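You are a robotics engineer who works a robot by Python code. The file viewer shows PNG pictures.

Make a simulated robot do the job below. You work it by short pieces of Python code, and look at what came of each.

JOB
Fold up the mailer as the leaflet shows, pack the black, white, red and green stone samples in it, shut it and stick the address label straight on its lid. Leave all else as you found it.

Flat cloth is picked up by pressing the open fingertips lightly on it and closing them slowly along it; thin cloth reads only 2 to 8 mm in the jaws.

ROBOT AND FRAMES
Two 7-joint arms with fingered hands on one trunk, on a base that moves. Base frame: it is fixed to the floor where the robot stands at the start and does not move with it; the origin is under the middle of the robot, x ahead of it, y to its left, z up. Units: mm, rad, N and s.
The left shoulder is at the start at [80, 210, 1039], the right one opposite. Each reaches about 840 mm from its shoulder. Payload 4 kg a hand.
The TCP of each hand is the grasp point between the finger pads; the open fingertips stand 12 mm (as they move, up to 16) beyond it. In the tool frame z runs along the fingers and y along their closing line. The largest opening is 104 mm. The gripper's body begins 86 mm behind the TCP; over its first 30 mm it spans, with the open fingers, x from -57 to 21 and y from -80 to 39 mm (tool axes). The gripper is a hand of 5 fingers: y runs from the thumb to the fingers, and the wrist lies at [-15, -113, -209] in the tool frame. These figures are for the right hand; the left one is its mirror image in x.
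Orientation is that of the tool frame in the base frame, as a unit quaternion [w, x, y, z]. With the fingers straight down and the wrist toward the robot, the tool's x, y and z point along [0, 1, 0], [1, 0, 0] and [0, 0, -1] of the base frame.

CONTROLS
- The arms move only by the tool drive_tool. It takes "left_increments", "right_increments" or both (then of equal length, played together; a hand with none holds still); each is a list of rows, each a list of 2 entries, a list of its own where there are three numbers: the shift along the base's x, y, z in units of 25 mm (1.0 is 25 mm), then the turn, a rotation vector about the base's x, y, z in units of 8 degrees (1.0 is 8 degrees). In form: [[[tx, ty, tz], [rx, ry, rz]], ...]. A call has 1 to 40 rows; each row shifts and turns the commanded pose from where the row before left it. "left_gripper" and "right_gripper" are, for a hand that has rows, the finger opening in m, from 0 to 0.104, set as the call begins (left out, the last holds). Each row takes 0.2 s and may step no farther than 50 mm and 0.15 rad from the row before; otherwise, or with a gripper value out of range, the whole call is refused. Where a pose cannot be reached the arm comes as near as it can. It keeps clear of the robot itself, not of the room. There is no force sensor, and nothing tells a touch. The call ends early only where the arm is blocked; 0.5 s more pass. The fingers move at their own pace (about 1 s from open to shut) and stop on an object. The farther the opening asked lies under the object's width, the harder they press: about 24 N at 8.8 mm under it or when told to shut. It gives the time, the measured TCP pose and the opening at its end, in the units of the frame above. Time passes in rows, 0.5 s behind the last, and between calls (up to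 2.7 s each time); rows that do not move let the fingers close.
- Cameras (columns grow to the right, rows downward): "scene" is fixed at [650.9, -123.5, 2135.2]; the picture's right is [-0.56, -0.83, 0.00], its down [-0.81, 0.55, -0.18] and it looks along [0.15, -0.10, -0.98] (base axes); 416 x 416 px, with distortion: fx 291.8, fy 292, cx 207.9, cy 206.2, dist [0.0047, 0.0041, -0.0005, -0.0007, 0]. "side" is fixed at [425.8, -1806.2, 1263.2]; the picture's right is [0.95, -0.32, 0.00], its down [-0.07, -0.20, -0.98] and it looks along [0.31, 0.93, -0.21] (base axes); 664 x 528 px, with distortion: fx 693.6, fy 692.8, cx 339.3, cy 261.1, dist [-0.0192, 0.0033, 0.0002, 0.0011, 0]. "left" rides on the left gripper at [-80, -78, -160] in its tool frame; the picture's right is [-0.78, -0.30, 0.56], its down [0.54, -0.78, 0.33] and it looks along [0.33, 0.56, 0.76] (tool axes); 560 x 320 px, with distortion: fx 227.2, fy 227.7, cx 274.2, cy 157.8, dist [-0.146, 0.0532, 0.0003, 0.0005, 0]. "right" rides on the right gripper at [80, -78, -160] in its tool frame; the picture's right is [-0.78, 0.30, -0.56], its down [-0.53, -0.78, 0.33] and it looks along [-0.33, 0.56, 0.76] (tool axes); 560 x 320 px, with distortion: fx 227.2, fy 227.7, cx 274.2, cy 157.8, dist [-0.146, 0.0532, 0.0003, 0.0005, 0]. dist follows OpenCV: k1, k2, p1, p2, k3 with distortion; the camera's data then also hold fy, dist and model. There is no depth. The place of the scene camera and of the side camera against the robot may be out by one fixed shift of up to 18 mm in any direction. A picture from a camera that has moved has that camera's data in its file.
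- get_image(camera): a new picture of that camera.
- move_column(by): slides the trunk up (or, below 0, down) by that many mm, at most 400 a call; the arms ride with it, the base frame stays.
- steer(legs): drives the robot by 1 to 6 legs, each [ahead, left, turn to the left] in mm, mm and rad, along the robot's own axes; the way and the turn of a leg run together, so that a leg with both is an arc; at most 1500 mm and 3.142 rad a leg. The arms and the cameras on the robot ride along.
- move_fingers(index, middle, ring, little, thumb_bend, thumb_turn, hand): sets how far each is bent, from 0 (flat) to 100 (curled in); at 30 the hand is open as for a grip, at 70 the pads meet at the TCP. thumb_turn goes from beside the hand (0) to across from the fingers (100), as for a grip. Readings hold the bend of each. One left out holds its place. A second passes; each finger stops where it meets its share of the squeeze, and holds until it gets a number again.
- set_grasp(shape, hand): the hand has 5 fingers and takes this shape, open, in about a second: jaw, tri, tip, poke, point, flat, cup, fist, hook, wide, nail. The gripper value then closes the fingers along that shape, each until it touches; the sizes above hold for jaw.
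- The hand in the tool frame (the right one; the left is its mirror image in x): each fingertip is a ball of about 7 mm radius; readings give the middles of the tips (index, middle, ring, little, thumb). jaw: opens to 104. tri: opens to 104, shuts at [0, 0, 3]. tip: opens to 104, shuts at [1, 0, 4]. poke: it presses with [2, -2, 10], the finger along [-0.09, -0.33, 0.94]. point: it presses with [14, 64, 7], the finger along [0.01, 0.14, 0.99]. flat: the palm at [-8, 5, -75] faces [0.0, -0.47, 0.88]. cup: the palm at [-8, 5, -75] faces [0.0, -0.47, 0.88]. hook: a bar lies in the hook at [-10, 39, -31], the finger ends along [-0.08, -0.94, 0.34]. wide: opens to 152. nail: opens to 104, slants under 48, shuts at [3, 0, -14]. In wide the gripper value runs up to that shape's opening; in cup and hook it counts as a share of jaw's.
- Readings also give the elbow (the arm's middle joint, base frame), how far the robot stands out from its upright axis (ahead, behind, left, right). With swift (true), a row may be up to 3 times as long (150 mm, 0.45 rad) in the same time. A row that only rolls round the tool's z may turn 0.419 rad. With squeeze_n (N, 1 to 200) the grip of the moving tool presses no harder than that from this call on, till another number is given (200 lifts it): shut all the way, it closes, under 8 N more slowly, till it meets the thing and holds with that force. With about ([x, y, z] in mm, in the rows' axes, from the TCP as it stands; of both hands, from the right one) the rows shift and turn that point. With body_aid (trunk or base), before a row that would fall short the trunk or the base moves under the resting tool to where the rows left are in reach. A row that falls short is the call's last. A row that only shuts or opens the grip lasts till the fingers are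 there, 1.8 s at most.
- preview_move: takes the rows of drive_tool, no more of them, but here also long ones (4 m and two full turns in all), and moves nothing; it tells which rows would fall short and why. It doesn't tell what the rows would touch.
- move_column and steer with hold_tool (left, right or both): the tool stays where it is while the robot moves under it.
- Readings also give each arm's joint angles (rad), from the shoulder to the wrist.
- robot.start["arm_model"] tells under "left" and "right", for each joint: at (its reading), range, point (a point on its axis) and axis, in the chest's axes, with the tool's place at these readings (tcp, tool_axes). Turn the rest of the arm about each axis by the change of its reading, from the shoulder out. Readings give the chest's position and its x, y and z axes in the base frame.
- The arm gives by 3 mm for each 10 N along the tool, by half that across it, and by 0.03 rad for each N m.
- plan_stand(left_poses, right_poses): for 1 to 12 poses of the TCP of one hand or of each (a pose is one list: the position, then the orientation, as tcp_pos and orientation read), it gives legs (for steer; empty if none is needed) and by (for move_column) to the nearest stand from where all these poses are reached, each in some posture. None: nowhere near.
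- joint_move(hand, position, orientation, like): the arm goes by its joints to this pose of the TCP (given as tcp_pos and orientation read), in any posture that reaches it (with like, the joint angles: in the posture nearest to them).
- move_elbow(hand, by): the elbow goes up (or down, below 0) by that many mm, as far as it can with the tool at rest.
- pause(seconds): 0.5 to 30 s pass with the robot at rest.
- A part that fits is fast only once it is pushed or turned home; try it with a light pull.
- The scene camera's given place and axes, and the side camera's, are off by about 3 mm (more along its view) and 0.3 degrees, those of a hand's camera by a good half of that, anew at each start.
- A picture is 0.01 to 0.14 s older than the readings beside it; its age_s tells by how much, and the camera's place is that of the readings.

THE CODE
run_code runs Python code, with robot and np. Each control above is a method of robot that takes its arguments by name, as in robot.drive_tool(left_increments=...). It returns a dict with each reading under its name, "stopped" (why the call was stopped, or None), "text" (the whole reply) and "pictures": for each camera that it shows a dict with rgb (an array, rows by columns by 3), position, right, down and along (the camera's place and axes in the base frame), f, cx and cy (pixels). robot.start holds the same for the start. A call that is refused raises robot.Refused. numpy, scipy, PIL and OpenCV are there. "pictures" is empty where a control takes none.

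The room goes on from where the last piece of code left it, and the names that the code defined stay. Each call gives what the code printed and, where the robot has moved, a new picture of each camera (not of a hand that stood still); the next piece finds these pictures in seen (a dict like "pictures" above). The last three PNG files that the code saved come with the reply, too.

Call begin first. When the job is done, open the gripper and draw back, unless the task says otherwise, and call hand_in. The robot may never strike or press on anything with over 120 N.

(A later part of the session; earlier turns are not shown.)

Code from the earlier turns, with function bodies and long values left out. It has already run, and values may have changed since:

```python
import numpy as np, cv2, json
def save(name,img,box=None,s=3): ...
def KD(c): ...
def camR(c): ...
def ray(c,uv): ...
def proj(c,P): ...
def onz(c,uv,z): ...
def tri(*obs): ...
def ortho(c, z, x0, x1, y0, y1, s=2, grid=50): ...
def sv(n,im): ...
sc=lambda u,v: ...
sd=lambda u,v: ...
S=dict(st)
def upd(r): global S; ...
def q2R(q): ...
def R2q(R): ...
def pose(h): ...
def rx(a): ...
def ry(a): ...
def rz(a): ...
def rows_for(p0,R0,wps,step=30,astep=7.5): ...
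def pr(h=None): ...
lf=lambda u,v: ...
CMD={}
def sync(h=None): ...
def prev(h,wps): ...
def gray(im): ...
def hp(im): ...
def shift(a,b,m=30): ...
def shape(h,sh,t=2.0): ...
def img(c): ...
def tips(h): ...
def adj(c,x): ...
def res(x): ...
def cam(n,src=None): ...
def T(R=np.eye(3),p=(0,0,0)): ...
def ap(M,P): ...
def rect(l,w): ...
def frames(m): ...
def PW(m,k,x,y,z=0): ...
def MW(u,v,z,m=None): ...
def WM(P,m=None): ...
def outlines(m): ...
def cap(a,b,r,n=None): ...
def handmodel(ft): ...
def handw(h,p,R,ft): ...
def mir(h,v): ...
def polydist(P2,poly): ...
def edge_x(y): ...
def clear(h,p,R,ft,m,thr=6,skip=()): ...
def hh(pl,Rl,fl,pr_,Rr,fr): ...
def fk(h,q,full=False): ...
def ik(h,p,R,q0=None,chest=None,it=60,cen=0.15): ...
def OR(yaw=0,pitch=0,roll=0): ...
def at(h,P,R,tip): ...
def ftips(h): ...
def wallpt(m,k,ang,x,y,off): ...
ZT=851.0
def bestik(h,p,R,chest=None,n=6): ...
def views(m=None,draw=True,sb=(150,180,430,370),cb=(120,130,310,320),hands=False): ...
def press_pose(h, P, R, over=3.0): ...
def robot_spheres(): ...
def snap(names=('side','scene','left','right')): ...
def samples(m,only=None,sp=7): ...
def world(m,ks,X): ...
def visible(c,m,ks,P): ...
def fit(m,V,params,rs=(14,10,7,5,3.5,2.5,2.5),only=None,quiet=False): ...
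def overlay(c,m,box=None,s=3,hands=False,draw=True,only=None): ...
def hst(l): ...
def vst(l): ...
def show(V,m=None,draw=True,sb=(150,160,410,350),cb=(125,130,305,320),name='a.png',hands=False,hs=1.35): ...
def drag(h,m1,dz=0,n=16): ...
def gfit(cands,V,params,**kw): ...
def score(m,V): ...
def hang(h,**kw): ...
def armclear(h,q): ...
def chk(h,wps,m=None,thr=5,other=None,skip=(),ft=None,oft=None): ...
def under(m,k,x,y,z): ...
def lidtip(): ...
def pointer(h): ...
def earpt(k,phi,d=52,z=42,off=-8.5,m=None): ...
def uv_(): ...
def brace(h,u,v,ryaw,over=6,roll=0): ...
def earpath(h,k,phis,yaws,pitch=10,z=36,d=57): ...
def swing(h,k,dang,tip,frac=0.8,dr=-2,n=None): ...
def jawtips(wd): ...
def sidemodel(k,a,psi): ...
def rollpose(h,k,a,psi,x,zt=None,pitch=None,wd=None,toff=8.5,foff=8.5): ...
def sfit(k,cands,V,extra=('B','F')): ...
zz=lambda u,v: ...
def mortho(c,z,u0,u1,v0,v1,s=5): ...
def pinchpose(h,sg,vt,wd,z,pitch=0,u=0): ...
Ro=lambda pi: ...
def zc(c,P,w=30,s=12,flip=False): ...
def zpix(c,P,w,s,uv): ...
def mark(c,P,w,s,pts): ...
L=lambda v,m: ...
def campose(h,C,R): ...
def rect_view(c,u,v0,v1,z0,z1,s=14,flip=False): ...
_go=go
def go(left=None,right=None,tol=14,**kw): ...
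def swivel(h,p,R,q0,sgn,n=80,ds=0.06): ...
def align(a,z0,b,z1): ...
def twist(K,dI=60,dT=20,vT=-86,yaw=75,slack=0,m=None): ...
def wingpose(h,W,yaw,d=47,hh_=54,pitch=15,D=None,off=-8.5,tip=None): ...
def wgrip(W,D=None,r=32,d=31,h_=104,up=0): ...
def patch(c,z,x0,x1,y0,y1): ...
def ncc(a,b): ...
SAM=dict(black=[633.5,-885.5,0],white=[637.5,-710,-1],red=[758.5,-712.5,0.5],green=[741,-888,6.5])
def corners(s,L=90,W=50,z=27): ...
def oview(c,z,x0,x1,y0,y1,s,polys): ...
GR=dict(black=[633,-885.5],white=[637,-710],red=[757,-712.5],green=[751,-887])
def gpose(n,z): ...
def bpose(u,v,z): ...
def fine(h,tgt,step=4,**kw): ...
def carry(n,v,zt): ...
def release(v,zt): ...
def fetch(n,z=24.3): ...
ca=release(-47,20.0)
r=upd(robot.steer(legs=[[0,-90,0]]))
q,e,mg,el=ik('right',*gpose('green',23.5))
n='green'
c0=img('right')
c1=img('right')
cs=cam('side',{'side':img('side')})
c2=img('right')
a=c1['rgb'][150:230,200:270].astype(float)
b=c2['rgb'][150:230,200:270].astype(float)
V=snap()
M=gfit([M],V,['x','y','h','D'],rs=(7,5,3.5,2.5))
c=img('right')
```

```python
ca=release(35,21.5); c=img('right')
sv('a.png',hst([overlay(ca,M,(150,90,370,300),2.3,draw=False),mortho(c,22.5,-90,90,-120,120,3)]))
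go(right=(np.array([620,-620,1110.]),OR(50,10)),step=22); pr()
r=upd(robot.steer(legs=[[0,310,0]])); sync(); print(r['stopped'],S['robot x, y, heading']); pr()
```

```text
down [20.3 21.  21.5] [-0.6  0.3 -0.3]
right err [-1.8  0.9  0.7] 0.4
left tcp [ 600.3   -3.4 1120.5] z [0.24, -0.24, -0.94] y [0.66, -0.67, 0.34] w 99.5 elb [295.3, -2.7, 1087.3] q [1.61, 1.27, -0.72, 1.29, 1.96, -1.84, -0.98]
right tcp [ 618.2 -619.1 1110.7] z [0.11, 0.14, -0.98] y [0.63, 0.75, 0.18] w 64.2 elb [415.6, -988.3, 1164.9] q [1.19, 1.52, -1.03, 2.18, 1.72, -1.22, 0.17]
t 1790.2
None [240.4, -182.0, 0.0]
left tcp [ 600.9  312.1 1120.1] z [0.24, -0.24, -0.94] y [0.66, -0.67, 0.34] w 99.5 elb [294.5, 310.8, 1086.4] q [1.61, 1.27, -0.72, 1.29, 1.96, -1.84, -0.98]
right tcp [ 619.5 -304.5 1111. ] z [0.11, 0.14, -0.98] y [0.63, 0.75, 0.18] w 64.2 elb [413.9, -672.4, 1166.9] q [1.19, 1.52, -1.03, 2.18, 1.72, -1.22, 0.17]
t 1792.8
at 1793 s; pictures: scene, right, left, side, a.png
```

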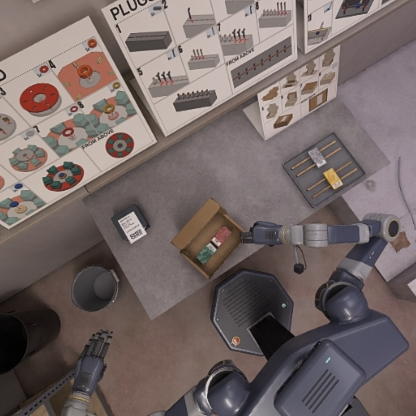

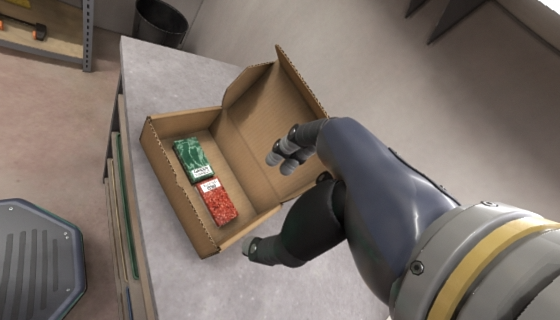

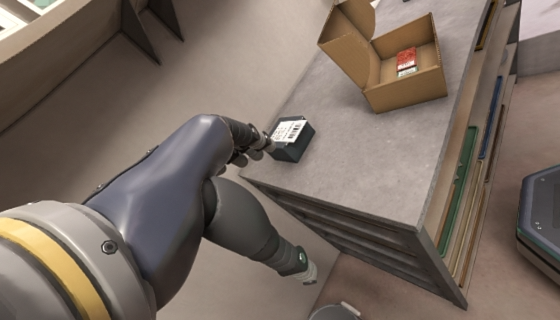

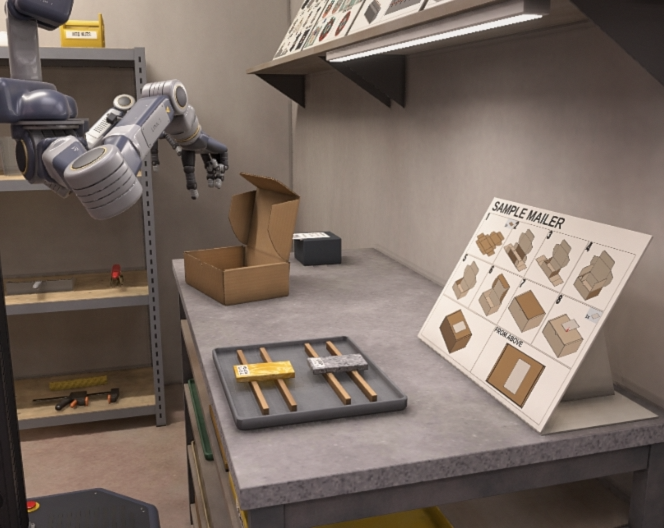

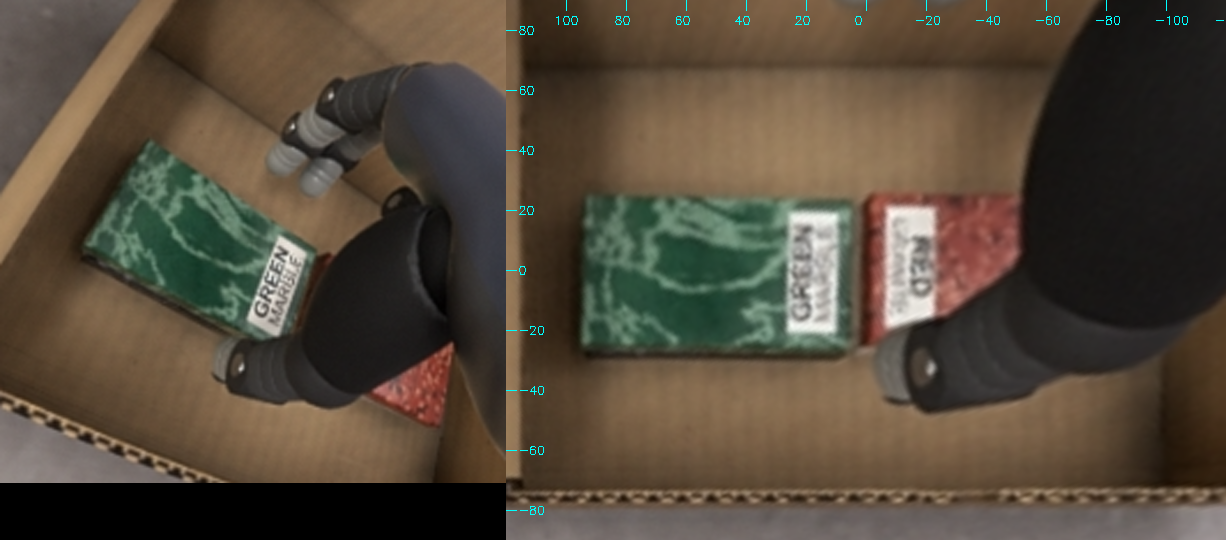

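```python
for h in ('left','right'): upd(robot.set_grasp(shape='point',hand=h))
upd(robot.pause(seconds=3))
for h in ('left','right'): upd(robot.move_fingers(index=2,hand=h))
upd(robot.pause(seconds=2)); IL=ftips('left')[0]; IR=ftips('right')[0]; print(IL,IR)
V=snap(); M=gfit([M],V,['x','y','h','D','K','WL','WR'],rs=(7,5,3.5,2.5)); uu,vv=uv_()
Rs=OR(M['h']+52,12); ws=[at('right',MW(-125,10,130),Rs,IR),at('right',MW(-105,40,45),Rs,IR),at('right',MW(-89.5,50,40),Rs,IR)]
chk('right',ws,dict(M,D=55),thr=15); print(prev('right',ws)[:100])
Ds=(-24,-15,0,15,30,42,55)
wa=[at('left',PW(dict(M,D=d),'D',108,82,-8.5),OR(M['h']-y,10),IL) for d,y in zip(Ds,(102,102,102,100,96,92,90))]
w0=[(np.array([720,200,1100.]),OR(-75,10)),(wa[0][0]+vv*70+[0,0,20],wa[0][1]),wa[0]]
chk('left',w0+wa[1:],[M]*3+[dict(M,D=d) for d in Ds[1:]],thr=6,other=ws[-1]); print(prev('left',w0+wa)[:100])
```

```text
[ 11.   93.9 -21.5] [ 10.2  94.5 -21.7]
best 0.865 {'x': 697.2, 'y': -187.5, 'h': 14.4, 'D': -15.4, 'K': 70.1, 'WL': 95.2, 'WR': 88.4}
0 [ 548. -294.  940.] ik 0.0 0.24 arm 227 hh 486 {'K:index': 13.5}
1 [ 560. -260.  855.] ik 0.0 0.42 arm 143 hh 494 {}
2 [ 572. -246.  850.] ik 0.0 0.46 arm 135 hh 484 {'F:index_m': 6.0, 'F:index': 1.0, 'F:little_p': 7.4, 'F:little_m': 12.5, 'F:palm': 1.4}
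every row is in reach
right fingertips at the last pose, as now bent (base frame): [[596.0, -162.0, 
0 [ 720.  200. 1100.] ik 0.0 0.2 arm 286 hh 377 {}
1 [ 795.   82. 1006.] ik 0.0 0.34 arm 222 hh 274 {}
2 [813.  14. 986.] ik 0.0 0.44 arm 200 hh 246 {}
3 [798.  10. 993.] ik 0.0 0.45 arm 198 hh 236 {'D:index_p': 0.4, 'D:index_m': -0.7, 'D:index': 0.3, 'WL:index_p': 0.4, 'WL:index_m': 1.4}
4 [771.   3. 999.] ik 0.0 0.47 arm 197 hh 216 {'D:index_m': 3.0, 'D:index': 0.5}
5 [740.  -3. 998.] ik 0.0 0.52 arm 196 hh 194 {'D:index': 0.5}
6 [708. -10. 990.] ik 0.0 0.59 arm 196 hh 168 {'D:index': 0.5}
7 [683. -15. 978.] ik 0.0 0.65 arm 200 hh 147 {'D:index': 0.5}
8 [663. -20. 961.] ik 0.0 0.69 arm 199 hh 124 {'D:index': 0.5}
every row is in reach
left fingertips at the last pose, as now bent (base frame): [[675.0, -111.0, 9
at 1804 s; pictures: scene, right, left, side
```

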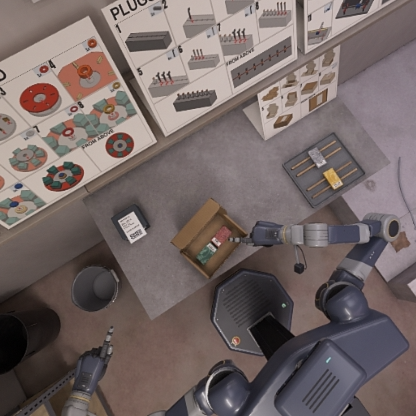

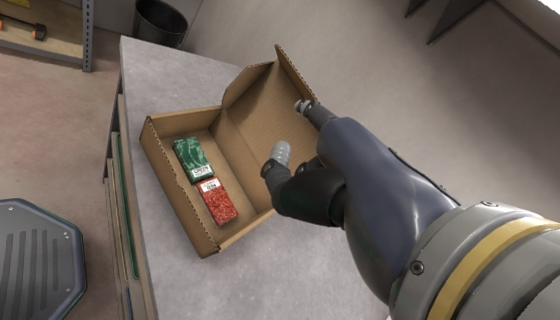

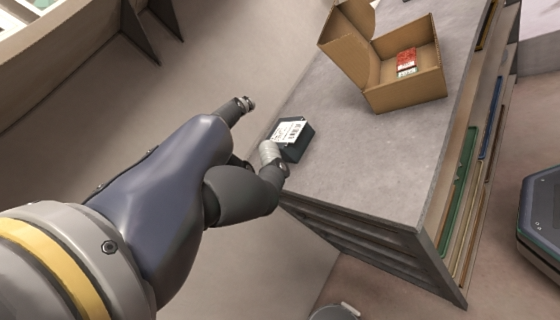

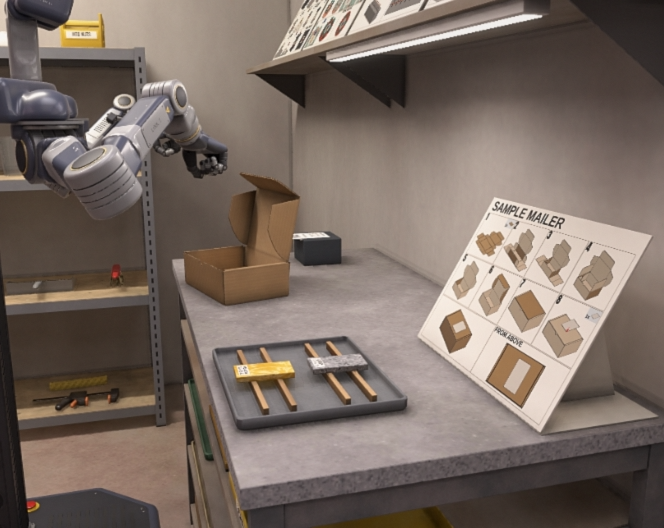

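```python
Rs=OR(M['h']+48,12); ws=[at('right',MW(-125,20,130),Rs,IR),at('right',MW(-105,60,45),Rs,IR),at('right',MW(-89.5,68,40),Rs,IR)]
go(right=ws[:2],left=w0,step=18); sync(); go(right=ws[2:],step=4)
go(left=wa[1:5],step=5); upd(robot.pause(seconds=0.5))
V=snap(); M=gfit([dict(M,D=d) for d in (30,24)],V,['x','y','h','D','K','WL','WR'],rs=(10,7,5,3.5,2.5)); show(V,sb=(150,130,380,330),cb=(110,140,290,330),hands=True)
```

```text
left err [-0.8 -1.2 -1. ] 0.3
right err [-2.   0.6 -0.3] 0.4
left err [1.4 0.4 0. ] 0.7
best 0.884 {'x': 695.8, 'y': -188.1, 'h': 14.5, 'D': 27.8, 'K': 63.6, 'WL': 92.2, 'WR': 101.3}
at 1817 s; pictures: scene, right, left, side, a.png
```

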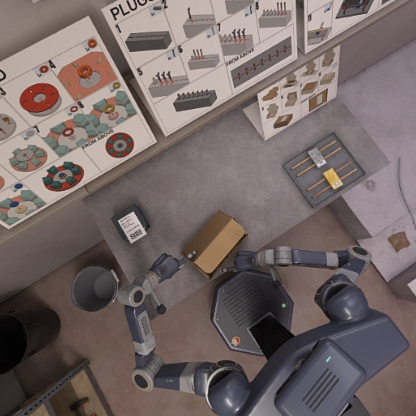

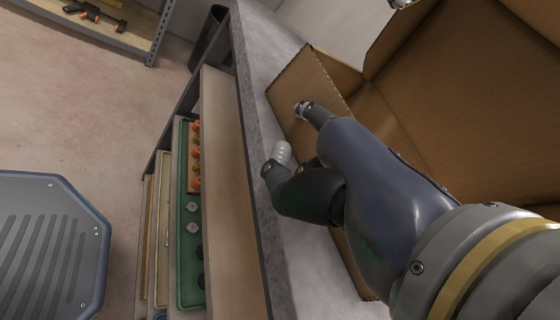

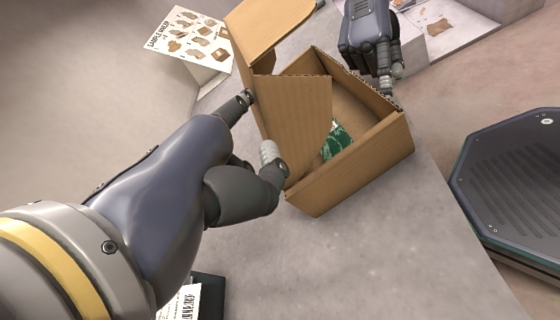

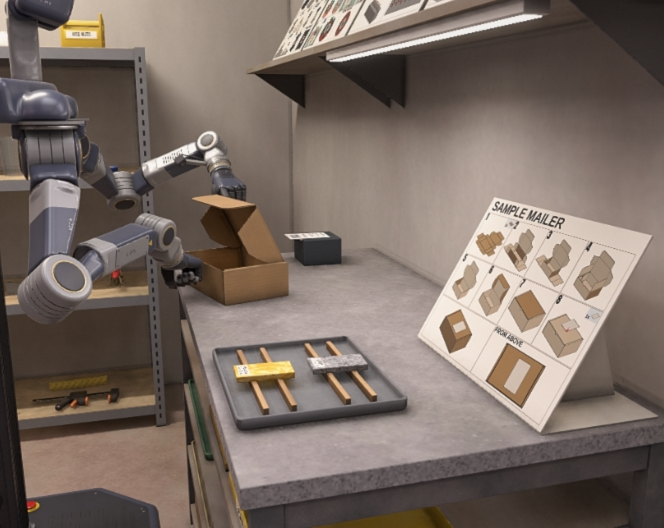

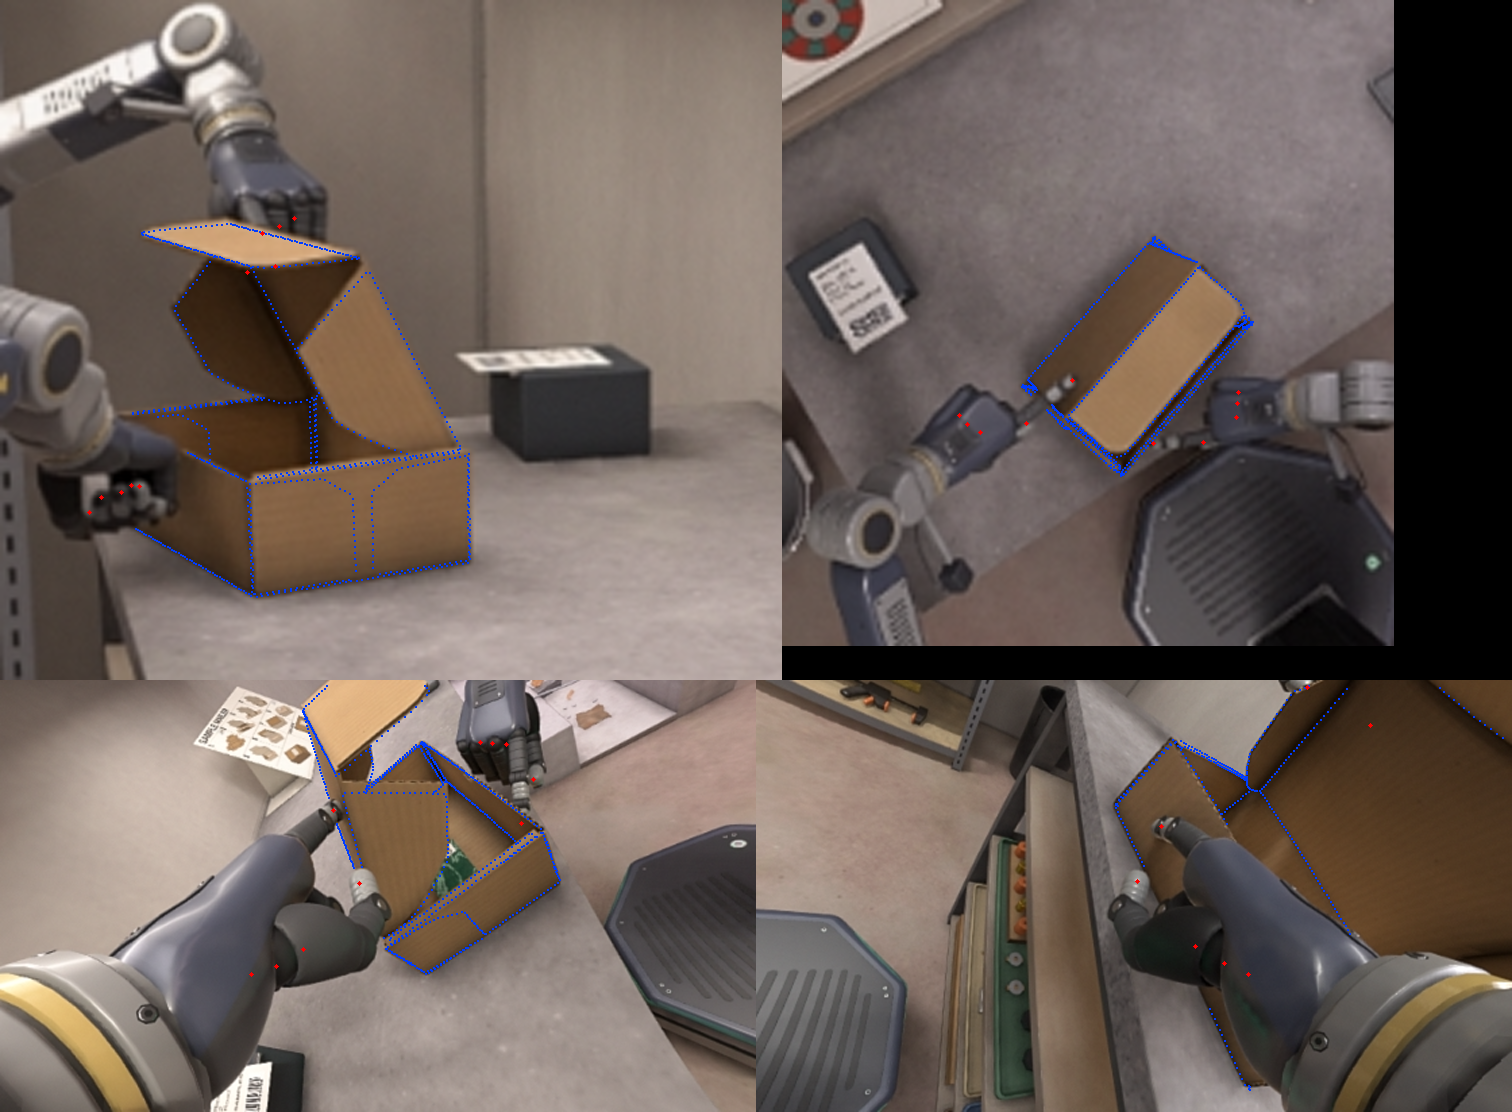

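```python
M['WR']=89
go(left=wa[5:],step=4); upd(robot.pause(seconds=0.5))
V=snap(); M=gfit([dict(M,D=d,K=k) for d,k in ((54,66),(48,68))],V,['x','y','h','D','K'],rs=(10,7,5,3.5,2.5)); show(V,sb=(165,170,320,320),cb=(160,190,270,300),hands=True)
sv('b.png',overlay(V['side'],M,(175,200,305,310),8,draw=False))
```

```text
left err [1.2 1.4 1.2] 0.6
best 0.845 {'x': 693.9, 'y': -188.5, 'h': 16.0, 'D': 50.3, 'K': 65.8}
at 1821 s; pictures: scene, left, side, a.png, b.png
```

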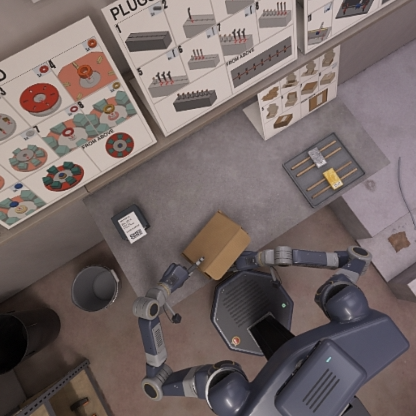

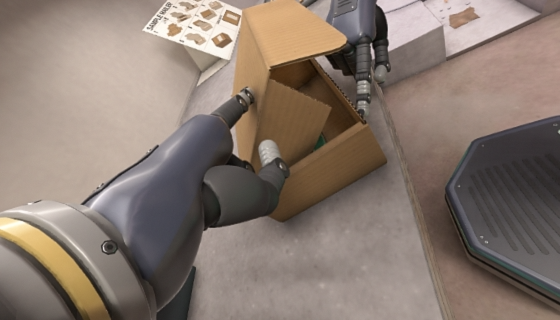

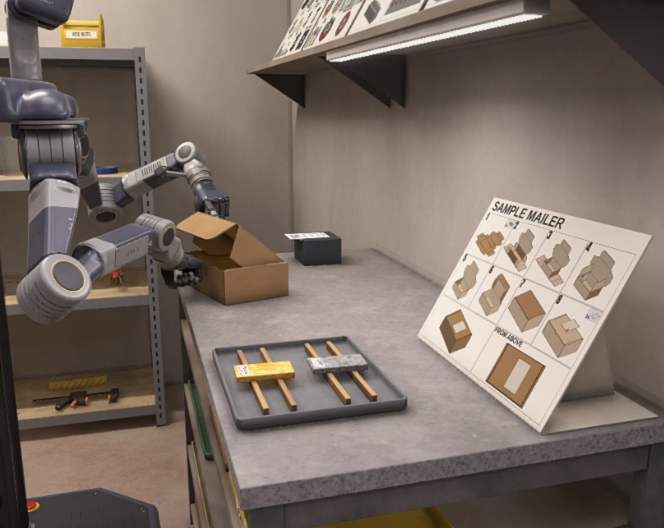

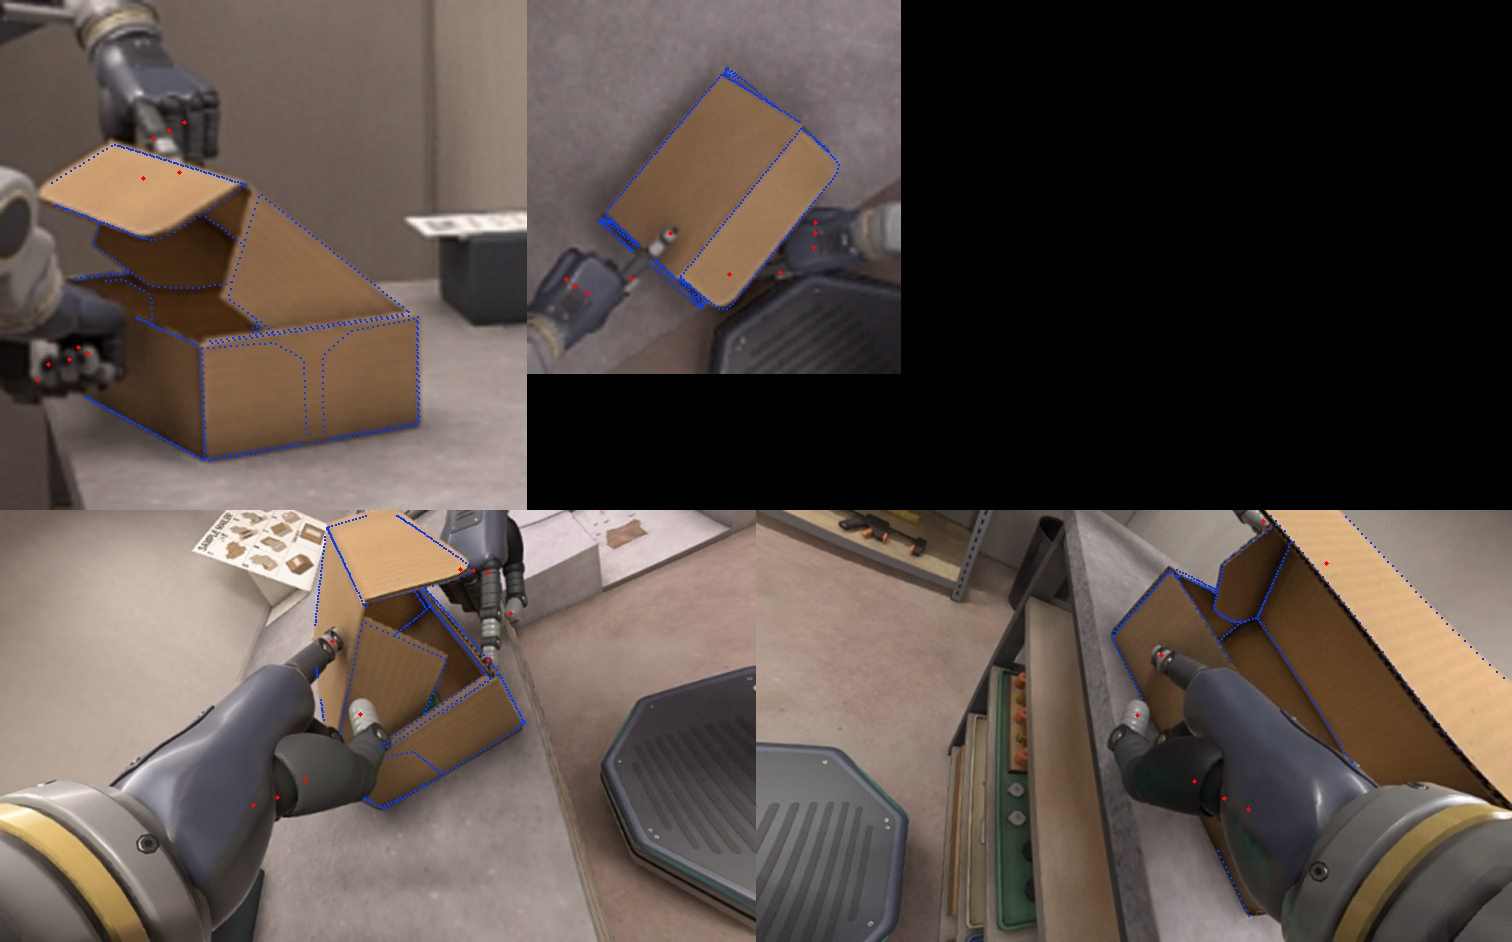

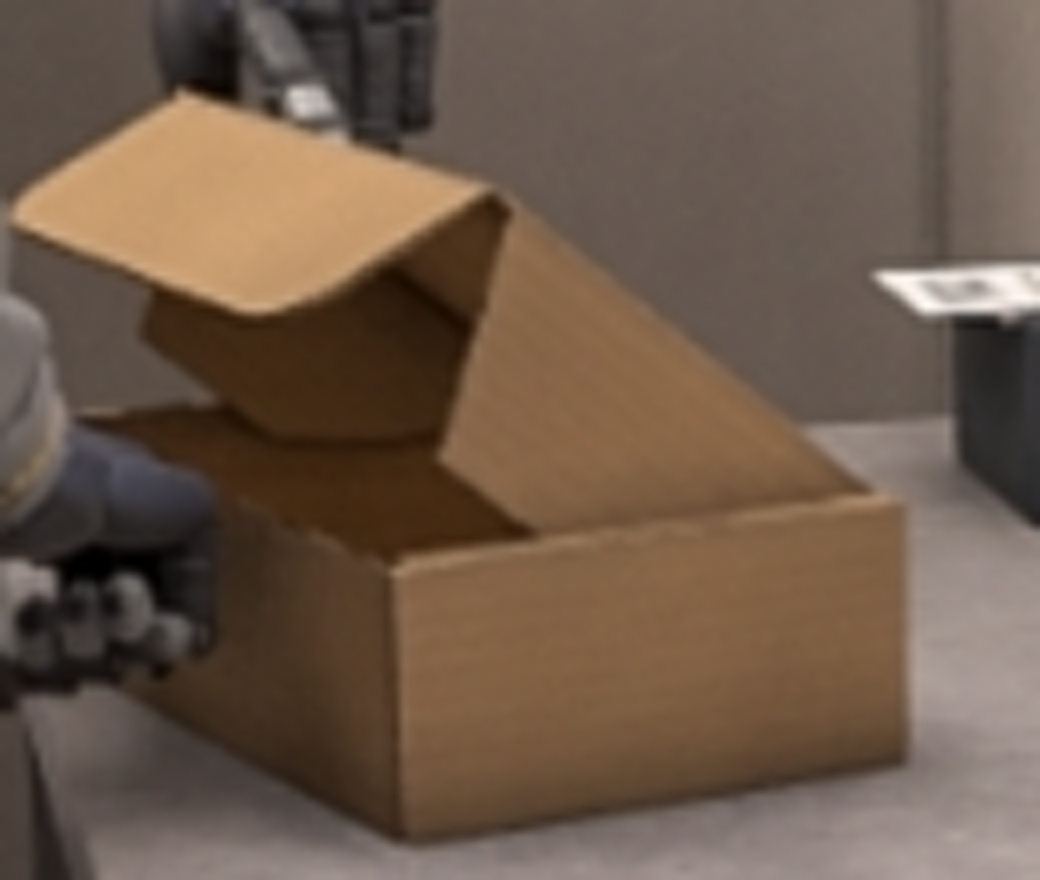

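```python
uu,vv=uv_(); p,R=CMD['right']
def tuckpose(D,K,hF=108,dT=40,v=10,lift=0,m=None):
    m=dict(m or M,D=D,K=K); F=WM(PW(m,'D',hF,v,-8.5)); Tt=WM(PW(m,'K',dT,v,-9)); d=F-Tt
    wd=np.hypot(d[0],d[2])-14; pitch=np.degrees(np.arctan2(d[2],d[0])); R=OR(M['h'],pitch)
    p,_=at('right',MW(F[0],v,F[2]+lift),R,np.array([0,wd/2+7,4.])); return p,R,wd,m,pitch
def tritips(wd): return np.array([[9,wd/2+7,4],[-9,wd/2+7,4],[-24.4,-7,-55],[-36,-8,-62],[0.7,-wd/2-7,2.5]])
for D,K in ((50,66),(54,80),(56,95),(58,104),(64,104),(70,102)):
    t=tuckpose(D,K); print(D,K,round(t[2]),round(t[4]),WM(PW(t[3],'K',72,0)).round(),end=' '); chk('right',[t[:2]],t[3],thr=3,ft=tritips(t[2]))
t0=tuckpose(50,66,lift=45)
w=[(p-uu*45-vv*10,R),(p-uu*70+[0,0,110],OR(M['h']+45,5)),(t0[0]-uu*50+[0,0,30]-vv*60,OR(M['h']+25,0))]
chk('right',w,thr=20); t=prev('right',w+[t0[:2]]); print(t[:150])
```

```text
50 66 67 -10 [-101.   -0.  146.] 0 [ 657. -189. 1016.] ik 0.0 0.24 arm 212 hh 46 {'D:index': 0.5, 'D:middle': 0.5, 'K:thumb': 1.2}
54 80 63 1 [-95.   0. 119.] 0 [ 653. -190. 1003.] ik 0.0 0.17 arm 139 hh 46 {'D:index': 0.5, 'D:middle': 0.5, 'K:thumb': 1.1}
56 95 57 10 [-82.  -0. 102.] 0 [ 653. -190.  995.] ik 0.0 0.18 arm 74 hh 46 {'D:index': 0.5, 'D:middle': 0.5, 'K:thumb': 0.9}
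58 104 53 16 [-72.  -0.  92.] 0 [ 653. -190.  989.] ik 0.0 0.28 arm 69 hh 46 {'D:index': 0.5, 'D:middle': 0.5, 'K:thumb': 0.8}
64 104 53 22 [-72.  -0.  76.] 0 [ 648. -191.  976.] ik 0.0 0.3 arm 221 hh 46 {'D:index': 0.5, 'D:middle': 0.5, 'K:thumb': 0.8}
70 102 54 27 [-74.  -0.  60.] 0 [ 643. -193.  963.] ik 0.0 0.28 arm 175 hh 49 {'D:index': 0.5, 'D:middle': 0.5, 'K:thumb': 0.9}
0 [ 521. -249.  850.] ik 0.0 0.23 arm 158 hh 157 {}
1 [ 495. -246.  960.] ik 0.9 0.0 arm 187 hh 136 {}
2 [ 625. -260. 1091.] ik 0.0 0.44 arm 248 hh 113 {}
right hand would fall short: row 3, 4, 5 (row 3: the arm would meet the robot's body; short by 29.0 mm and 0.035 rad; another posture of the arm reach
at 1821 s; pictures: scene, side
```

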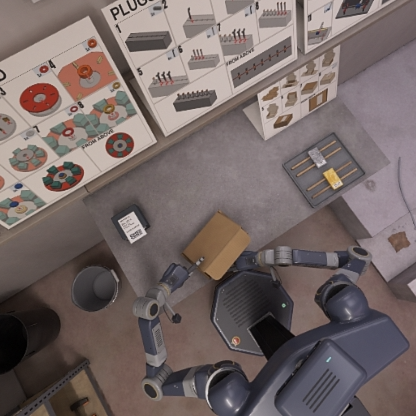

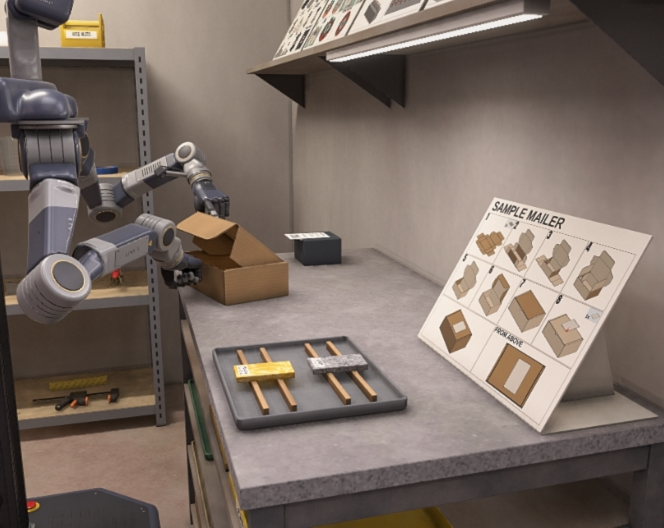

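```python
import inspect
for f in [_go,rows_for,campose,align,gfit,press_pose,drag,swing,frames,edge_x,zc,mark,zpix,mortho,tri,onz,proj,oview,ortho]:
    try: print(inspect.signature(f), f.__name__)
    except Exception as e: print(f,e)
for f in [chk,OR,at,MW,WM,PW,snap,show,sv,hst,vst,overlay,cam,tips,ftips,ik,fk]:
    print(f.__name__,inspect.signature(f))
pr()
V=snap() 
print(type(V), len(V))
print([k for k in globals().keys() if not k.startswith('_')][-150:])
```

```text
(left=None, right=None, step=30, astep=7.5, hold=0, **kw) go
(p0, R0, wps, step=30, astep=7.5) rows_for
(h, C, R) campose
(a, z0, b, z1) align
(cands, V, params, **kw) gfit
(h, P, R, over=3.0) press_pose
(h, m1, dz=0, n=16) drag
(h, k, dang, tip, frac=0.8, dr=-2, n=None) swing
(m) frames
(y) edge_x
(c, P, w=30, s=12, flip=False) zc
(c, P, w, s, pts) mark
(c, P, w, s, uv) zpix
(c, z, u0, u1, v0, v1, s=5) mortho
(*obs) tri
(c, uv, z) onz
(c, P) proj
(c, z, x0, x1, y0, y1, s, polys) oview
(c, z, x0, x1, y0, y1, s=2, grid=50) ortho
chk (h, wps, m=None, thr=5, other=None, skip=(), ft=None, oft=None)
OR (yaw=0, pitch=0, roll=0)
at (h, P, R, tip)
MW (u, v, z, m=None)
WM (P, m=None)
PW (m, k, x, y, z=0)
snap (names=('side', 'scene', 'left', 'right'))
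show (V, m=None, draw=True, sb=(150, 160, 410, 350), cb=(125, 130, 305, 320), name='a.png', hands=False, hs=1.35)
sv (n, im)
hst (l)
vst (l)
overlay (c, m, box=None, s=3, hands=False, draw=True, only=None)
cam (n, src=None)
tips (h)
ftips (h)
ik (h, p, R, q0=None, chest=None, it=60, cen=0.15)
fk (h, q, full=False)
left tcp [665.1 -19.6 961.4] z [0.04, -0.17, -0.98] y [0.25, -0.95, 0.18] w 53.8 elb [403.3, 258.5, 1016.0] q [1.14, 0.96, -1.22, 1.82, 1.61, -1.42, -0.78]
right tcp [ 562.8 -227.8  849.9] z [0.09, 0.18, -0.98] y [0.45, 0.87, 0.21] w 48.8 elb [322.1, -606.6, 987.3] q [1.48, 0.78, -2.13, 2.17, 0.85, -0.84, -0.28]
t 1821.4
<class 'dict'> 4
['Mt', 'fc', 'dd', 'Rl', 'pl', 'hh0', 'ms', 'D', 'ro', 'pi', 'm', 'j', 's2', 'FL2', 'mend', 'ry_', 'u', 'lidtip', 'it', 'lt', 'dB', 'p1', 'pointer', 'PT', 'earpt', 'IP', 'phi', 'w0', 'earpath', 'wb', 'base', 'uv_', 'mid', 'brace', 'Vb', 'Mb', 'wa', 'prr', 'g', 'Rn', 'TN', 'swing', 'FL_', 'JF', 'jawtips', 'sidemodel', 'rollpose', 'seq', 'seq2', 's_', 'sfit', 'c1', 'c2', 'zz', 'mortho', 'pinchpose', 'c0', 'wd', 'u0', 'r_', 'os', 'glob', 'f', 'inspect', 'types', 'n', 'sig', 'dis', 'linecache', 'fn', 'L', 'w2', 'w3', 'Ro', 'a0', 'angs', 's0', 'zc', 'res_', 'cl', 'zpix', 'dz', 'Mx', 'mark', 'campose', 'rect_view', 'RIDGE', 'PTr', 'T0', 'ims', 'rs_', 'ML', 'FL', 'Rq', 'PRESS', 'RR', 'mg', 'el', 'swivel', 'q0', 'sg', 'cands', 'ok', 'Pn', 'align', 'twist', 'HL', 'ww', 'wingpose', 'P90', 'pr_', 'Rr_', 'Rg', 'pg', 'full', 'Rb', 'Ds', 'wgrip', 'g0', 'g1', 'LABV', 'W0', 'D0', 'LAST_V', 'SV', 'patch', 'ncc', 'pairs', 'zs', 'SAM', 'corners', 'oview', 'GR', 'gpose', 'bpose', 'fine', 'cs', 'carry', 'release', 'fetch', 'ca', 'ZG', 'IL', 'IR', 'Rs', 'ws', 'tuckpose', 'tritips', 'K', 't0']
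at 1821 s; pictures: none, as the robot has not moved
```

```python
show(V,hands=True)
sv('b.png',V['scene']['rgb']) 
sv('c.png',V['side']['rgb'])
print(uv_())
uu,vv=uv_()
p,R=CMD['right']
print(p,pose('right')[0])
print(WM(tips('right')[0]) , [np.round(WM(t)) for t in tips('right')])
print([np.round(WM(t)) for t in tips('left')])
```

```text
(array([1. , 0.3, 0. ]), array([-0.3,  1. ,  0. ]))
[ 561.9 -226.6  850.1] [ 562.8 -227.8  849.9]
[-85.9  70.4  38.7] [array([-86.,  70.,  39.]), array([-144.,  -21.,   53.]), array([-134.,  -34.,   58.]), array([-126.,  -45.,   63.]), array([-133.,   28.,   31.])]
[array([  1.,  79., 156.]), array([ 29., 187., 165.]), array([ 44., 190., 170.]), array([ 57., 190., 175.]), array([  2., 146., 142.])]
at 1821 s; pictures: a.png, b.png, c.png
```

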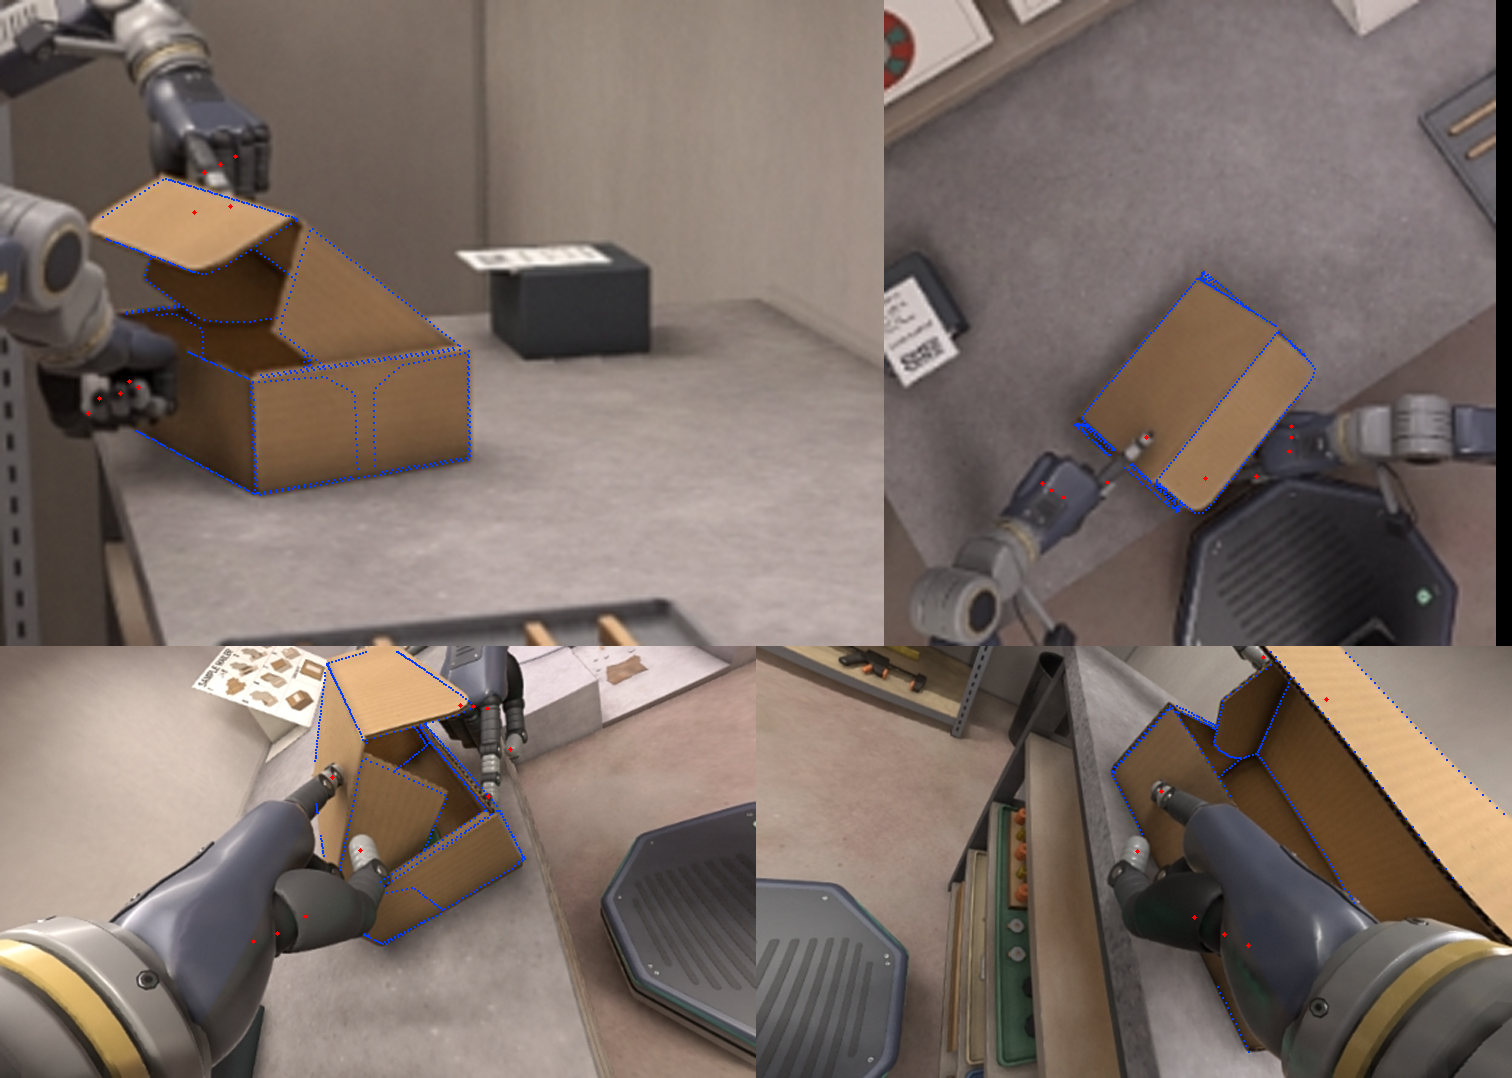

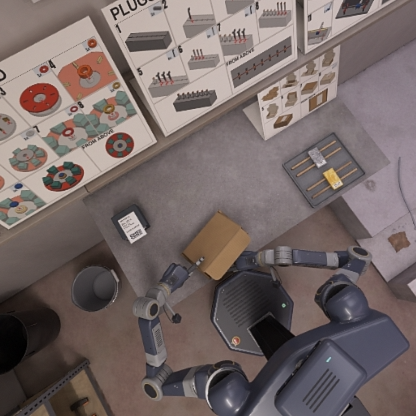

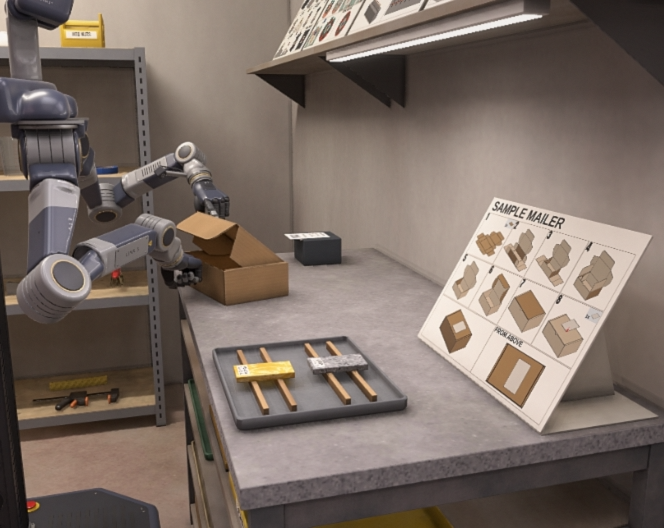

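```python
Z=np.array([0,0,1.])
p,R=CMD['right']
w1=(p-uu*18,R); w2=(p-uu*22-vv*120+Z*10,R); w3=(p-uu*22-vv*230+Z*30,R); w4=(p-uu*0-vv*260+Z*200,R)
print(prev('right',[w1,w2,w3,w4]))
print(chk('right',[w1,w2,w3,w4],M))
for DK in [(50,66),(54,80),(56,95),(58,104),(64,104),(70,102),(80,95)]:
    pp,RR_,wd,m,pitch=tuckpose(*DK)
    print(DK,np.round(pp),round(wd),round(pitch), np.round(WM(PW(m,'K',0,0,0))), np.round(WM(PW(m,'K',60,0,0))))
print(S.keys())
```

```text
every row is in reach
right fingertips at the last pose, as now bent (base frame): [[664.0, -393.0, 1090.0], [634.0, -497.0, 1105.0], [647.0, -508.0, 1110.0], [657.0, -515.0, 1114.0], [630.0, -447.0, 1083.0]]
0 [ 545. -232.  850.] ik 0.0 0.35 arm 148 hh 135 {}
1 [ 574. -348.  860.] ik 0.0 0.32 arm 146 hh 183 {}
2 [ 604. -454.  880.] ik 0.0 0.14 arm 127 hh 260 {}
3 [ 634. -476. 1050.] ik 0.0 0.33 arm 254 hh 278 {}
None
(50, 66) [ 657. -189. 1016.] 67 -10 [-37.  -0. 177.] [-91.  -0. 151.]
(54, 80) [ 653. -190. 1003.] 63 1 [-43.   0. 169.] [-87.   0. 128.]
(56, 95) [ 653. -190.  995.] 57 10 [-46.  -0. 165.] [-76.  -0. 112.]
(58, 104) [ 653. -190.  989.] 53 16 [-49.   0. 160.] [-68.   0. 103.]
(64, 104) [ 648. -191.  976.] 53 22 [-57.   0. 146.] [-70.  -0.  87.]
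(70, 102) [ 643. -193.  963.] 54 27 [-63.  -0. 131.] [-72.  -0.  72.]
(80, 95) [ 637. -194.  940.] 57 34 [-71.   0. 106.] [-76.   0.  46.]
dict_keys(['stopped', 'text', 'clock', 'left_tcp_pos', 'left_orientation', 'left_grip_width', 'left_shape', 'left_bend', 'left_fingertips', 'left_joint angles', 'left_elbow', 'right_tcp_pos', 'right_orientation', 'right_grip_width', 'right_shape', 'right_bend', 'right_fingertips', 'right_joint angles', 'right_elbow', 'trunk travel left (down, up)', 'robot x, y, heading', 'stands out', 'chest position', 'chest axes', 'pictures', 'arm_model', "left joints allow a turn about the tool's z of", "right joints allow a turn about the tool's z of", 'taken', 'right hand out of reach, approached as far as the arm can'])
at 1821 s; pictures: scene, side
```

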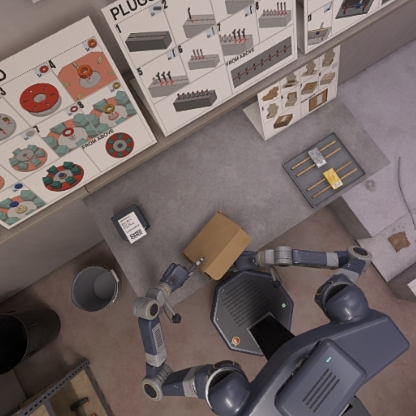

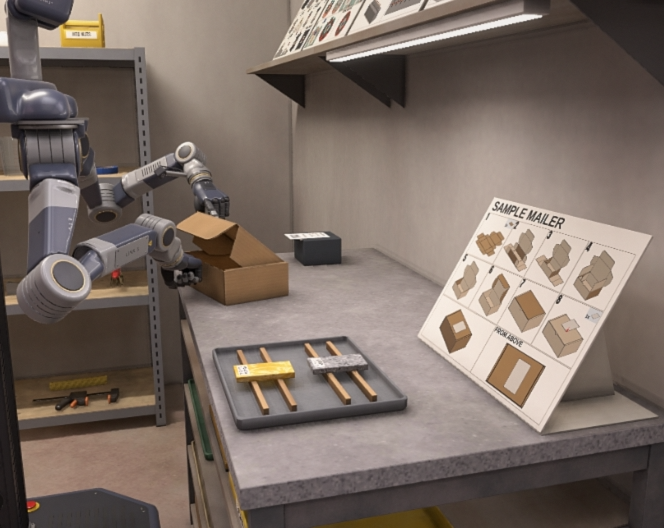

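```python
go(right=[w1],step=10)
go(right=[w2,w3,w4],step=25)
pr('right')
pp,RR_,wd,m,pitch=tuckpose(50,66,lift=70)
pre=(pp-vv*150+Z*20,RR_)
print(prev('right',[pre,(pp,RR_)]))
print(chk('right',[pre,(pp,RR_)],M))
```

```text
right err [ 1.8  0.3 -0.3] 0.3
right err [ 1.4 -1.5  0.7] 0.4
right tcp [ 635.1 -478.  1050.8] z [0.09, 0.18, -0.98] y [0.46, 0.87, 0.2] w 49.0 elb [290.2, -686.9, 1173.9] q [1.61, 1.52, -1.38, 1.78, 2.24, -1.25, -0.97]
t 1826.3
every row is in reach
right fingertips at the last pose, as now bent (base frame): [[748.0, -152.0, 1092.0], [664.0, -197.0, 1144.0], [666.0, -213.0, 1150.0], [670.0, -224.0, 1154.0], [686.0, -162.0, 1108.0]]
0 [ 698. -333. 1106.] ik 0.0 0.34 arm 318 hh 226 {}
1 [ 657. -189. 1086.] ik 0.0 0.36 arm 324 hh 97 {}
None
at 1826 s; pictures: scene, right, left, side
```

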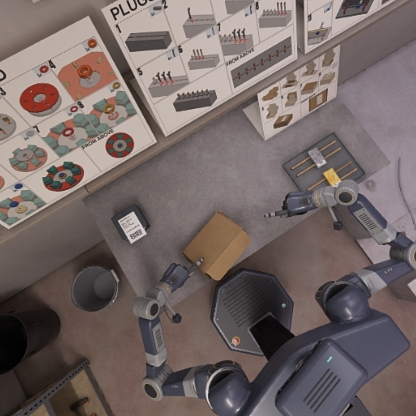

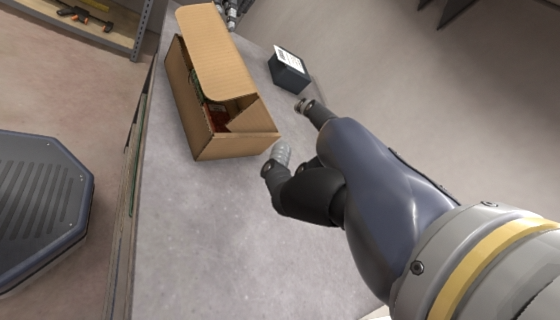

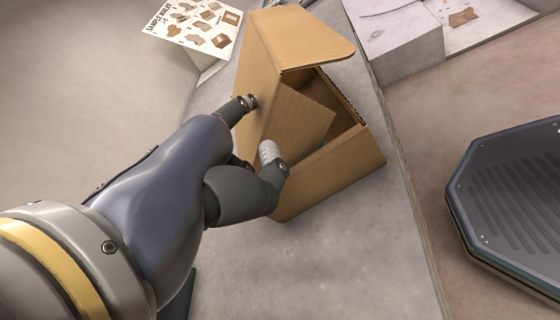

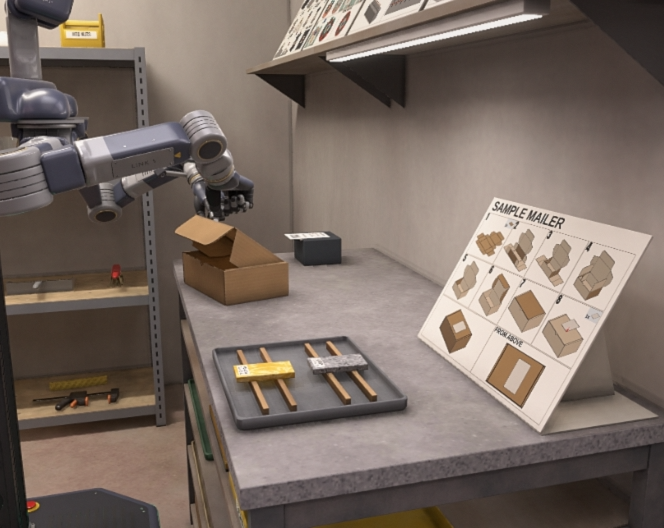

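```python
V=snap()
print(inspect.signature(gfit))
Mn=gfit([M],V,['x','y','h','D','K'])
print(Mn if not isinstance(Mn,tuple) else Mn)
```

```text
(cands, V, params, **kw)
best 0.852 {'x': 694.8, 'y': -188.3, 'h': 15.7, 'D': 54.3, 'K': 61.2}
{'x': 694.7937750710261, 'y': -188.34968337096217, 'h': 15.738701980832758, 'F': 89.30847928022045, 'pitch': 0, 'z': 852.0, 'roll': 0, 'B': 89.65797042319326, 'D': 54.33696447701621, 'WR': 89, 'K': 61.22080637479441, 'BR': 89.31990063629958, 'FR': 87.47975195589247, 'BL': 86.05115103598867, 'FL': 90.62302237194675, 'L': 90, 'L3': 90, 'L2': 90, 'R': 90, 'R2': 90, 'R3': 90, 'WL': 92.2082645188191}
at 1826 s; pictures: none, as the robot has not moved
```

```python
show(V,Mn,hands=True)
sv('b.png',overlay(cam('right',V) if False else V['right'],Mn,box=(140,0,330,180),s=5))
```

```text
at 1826 s; pictures: a.png, b.png
```

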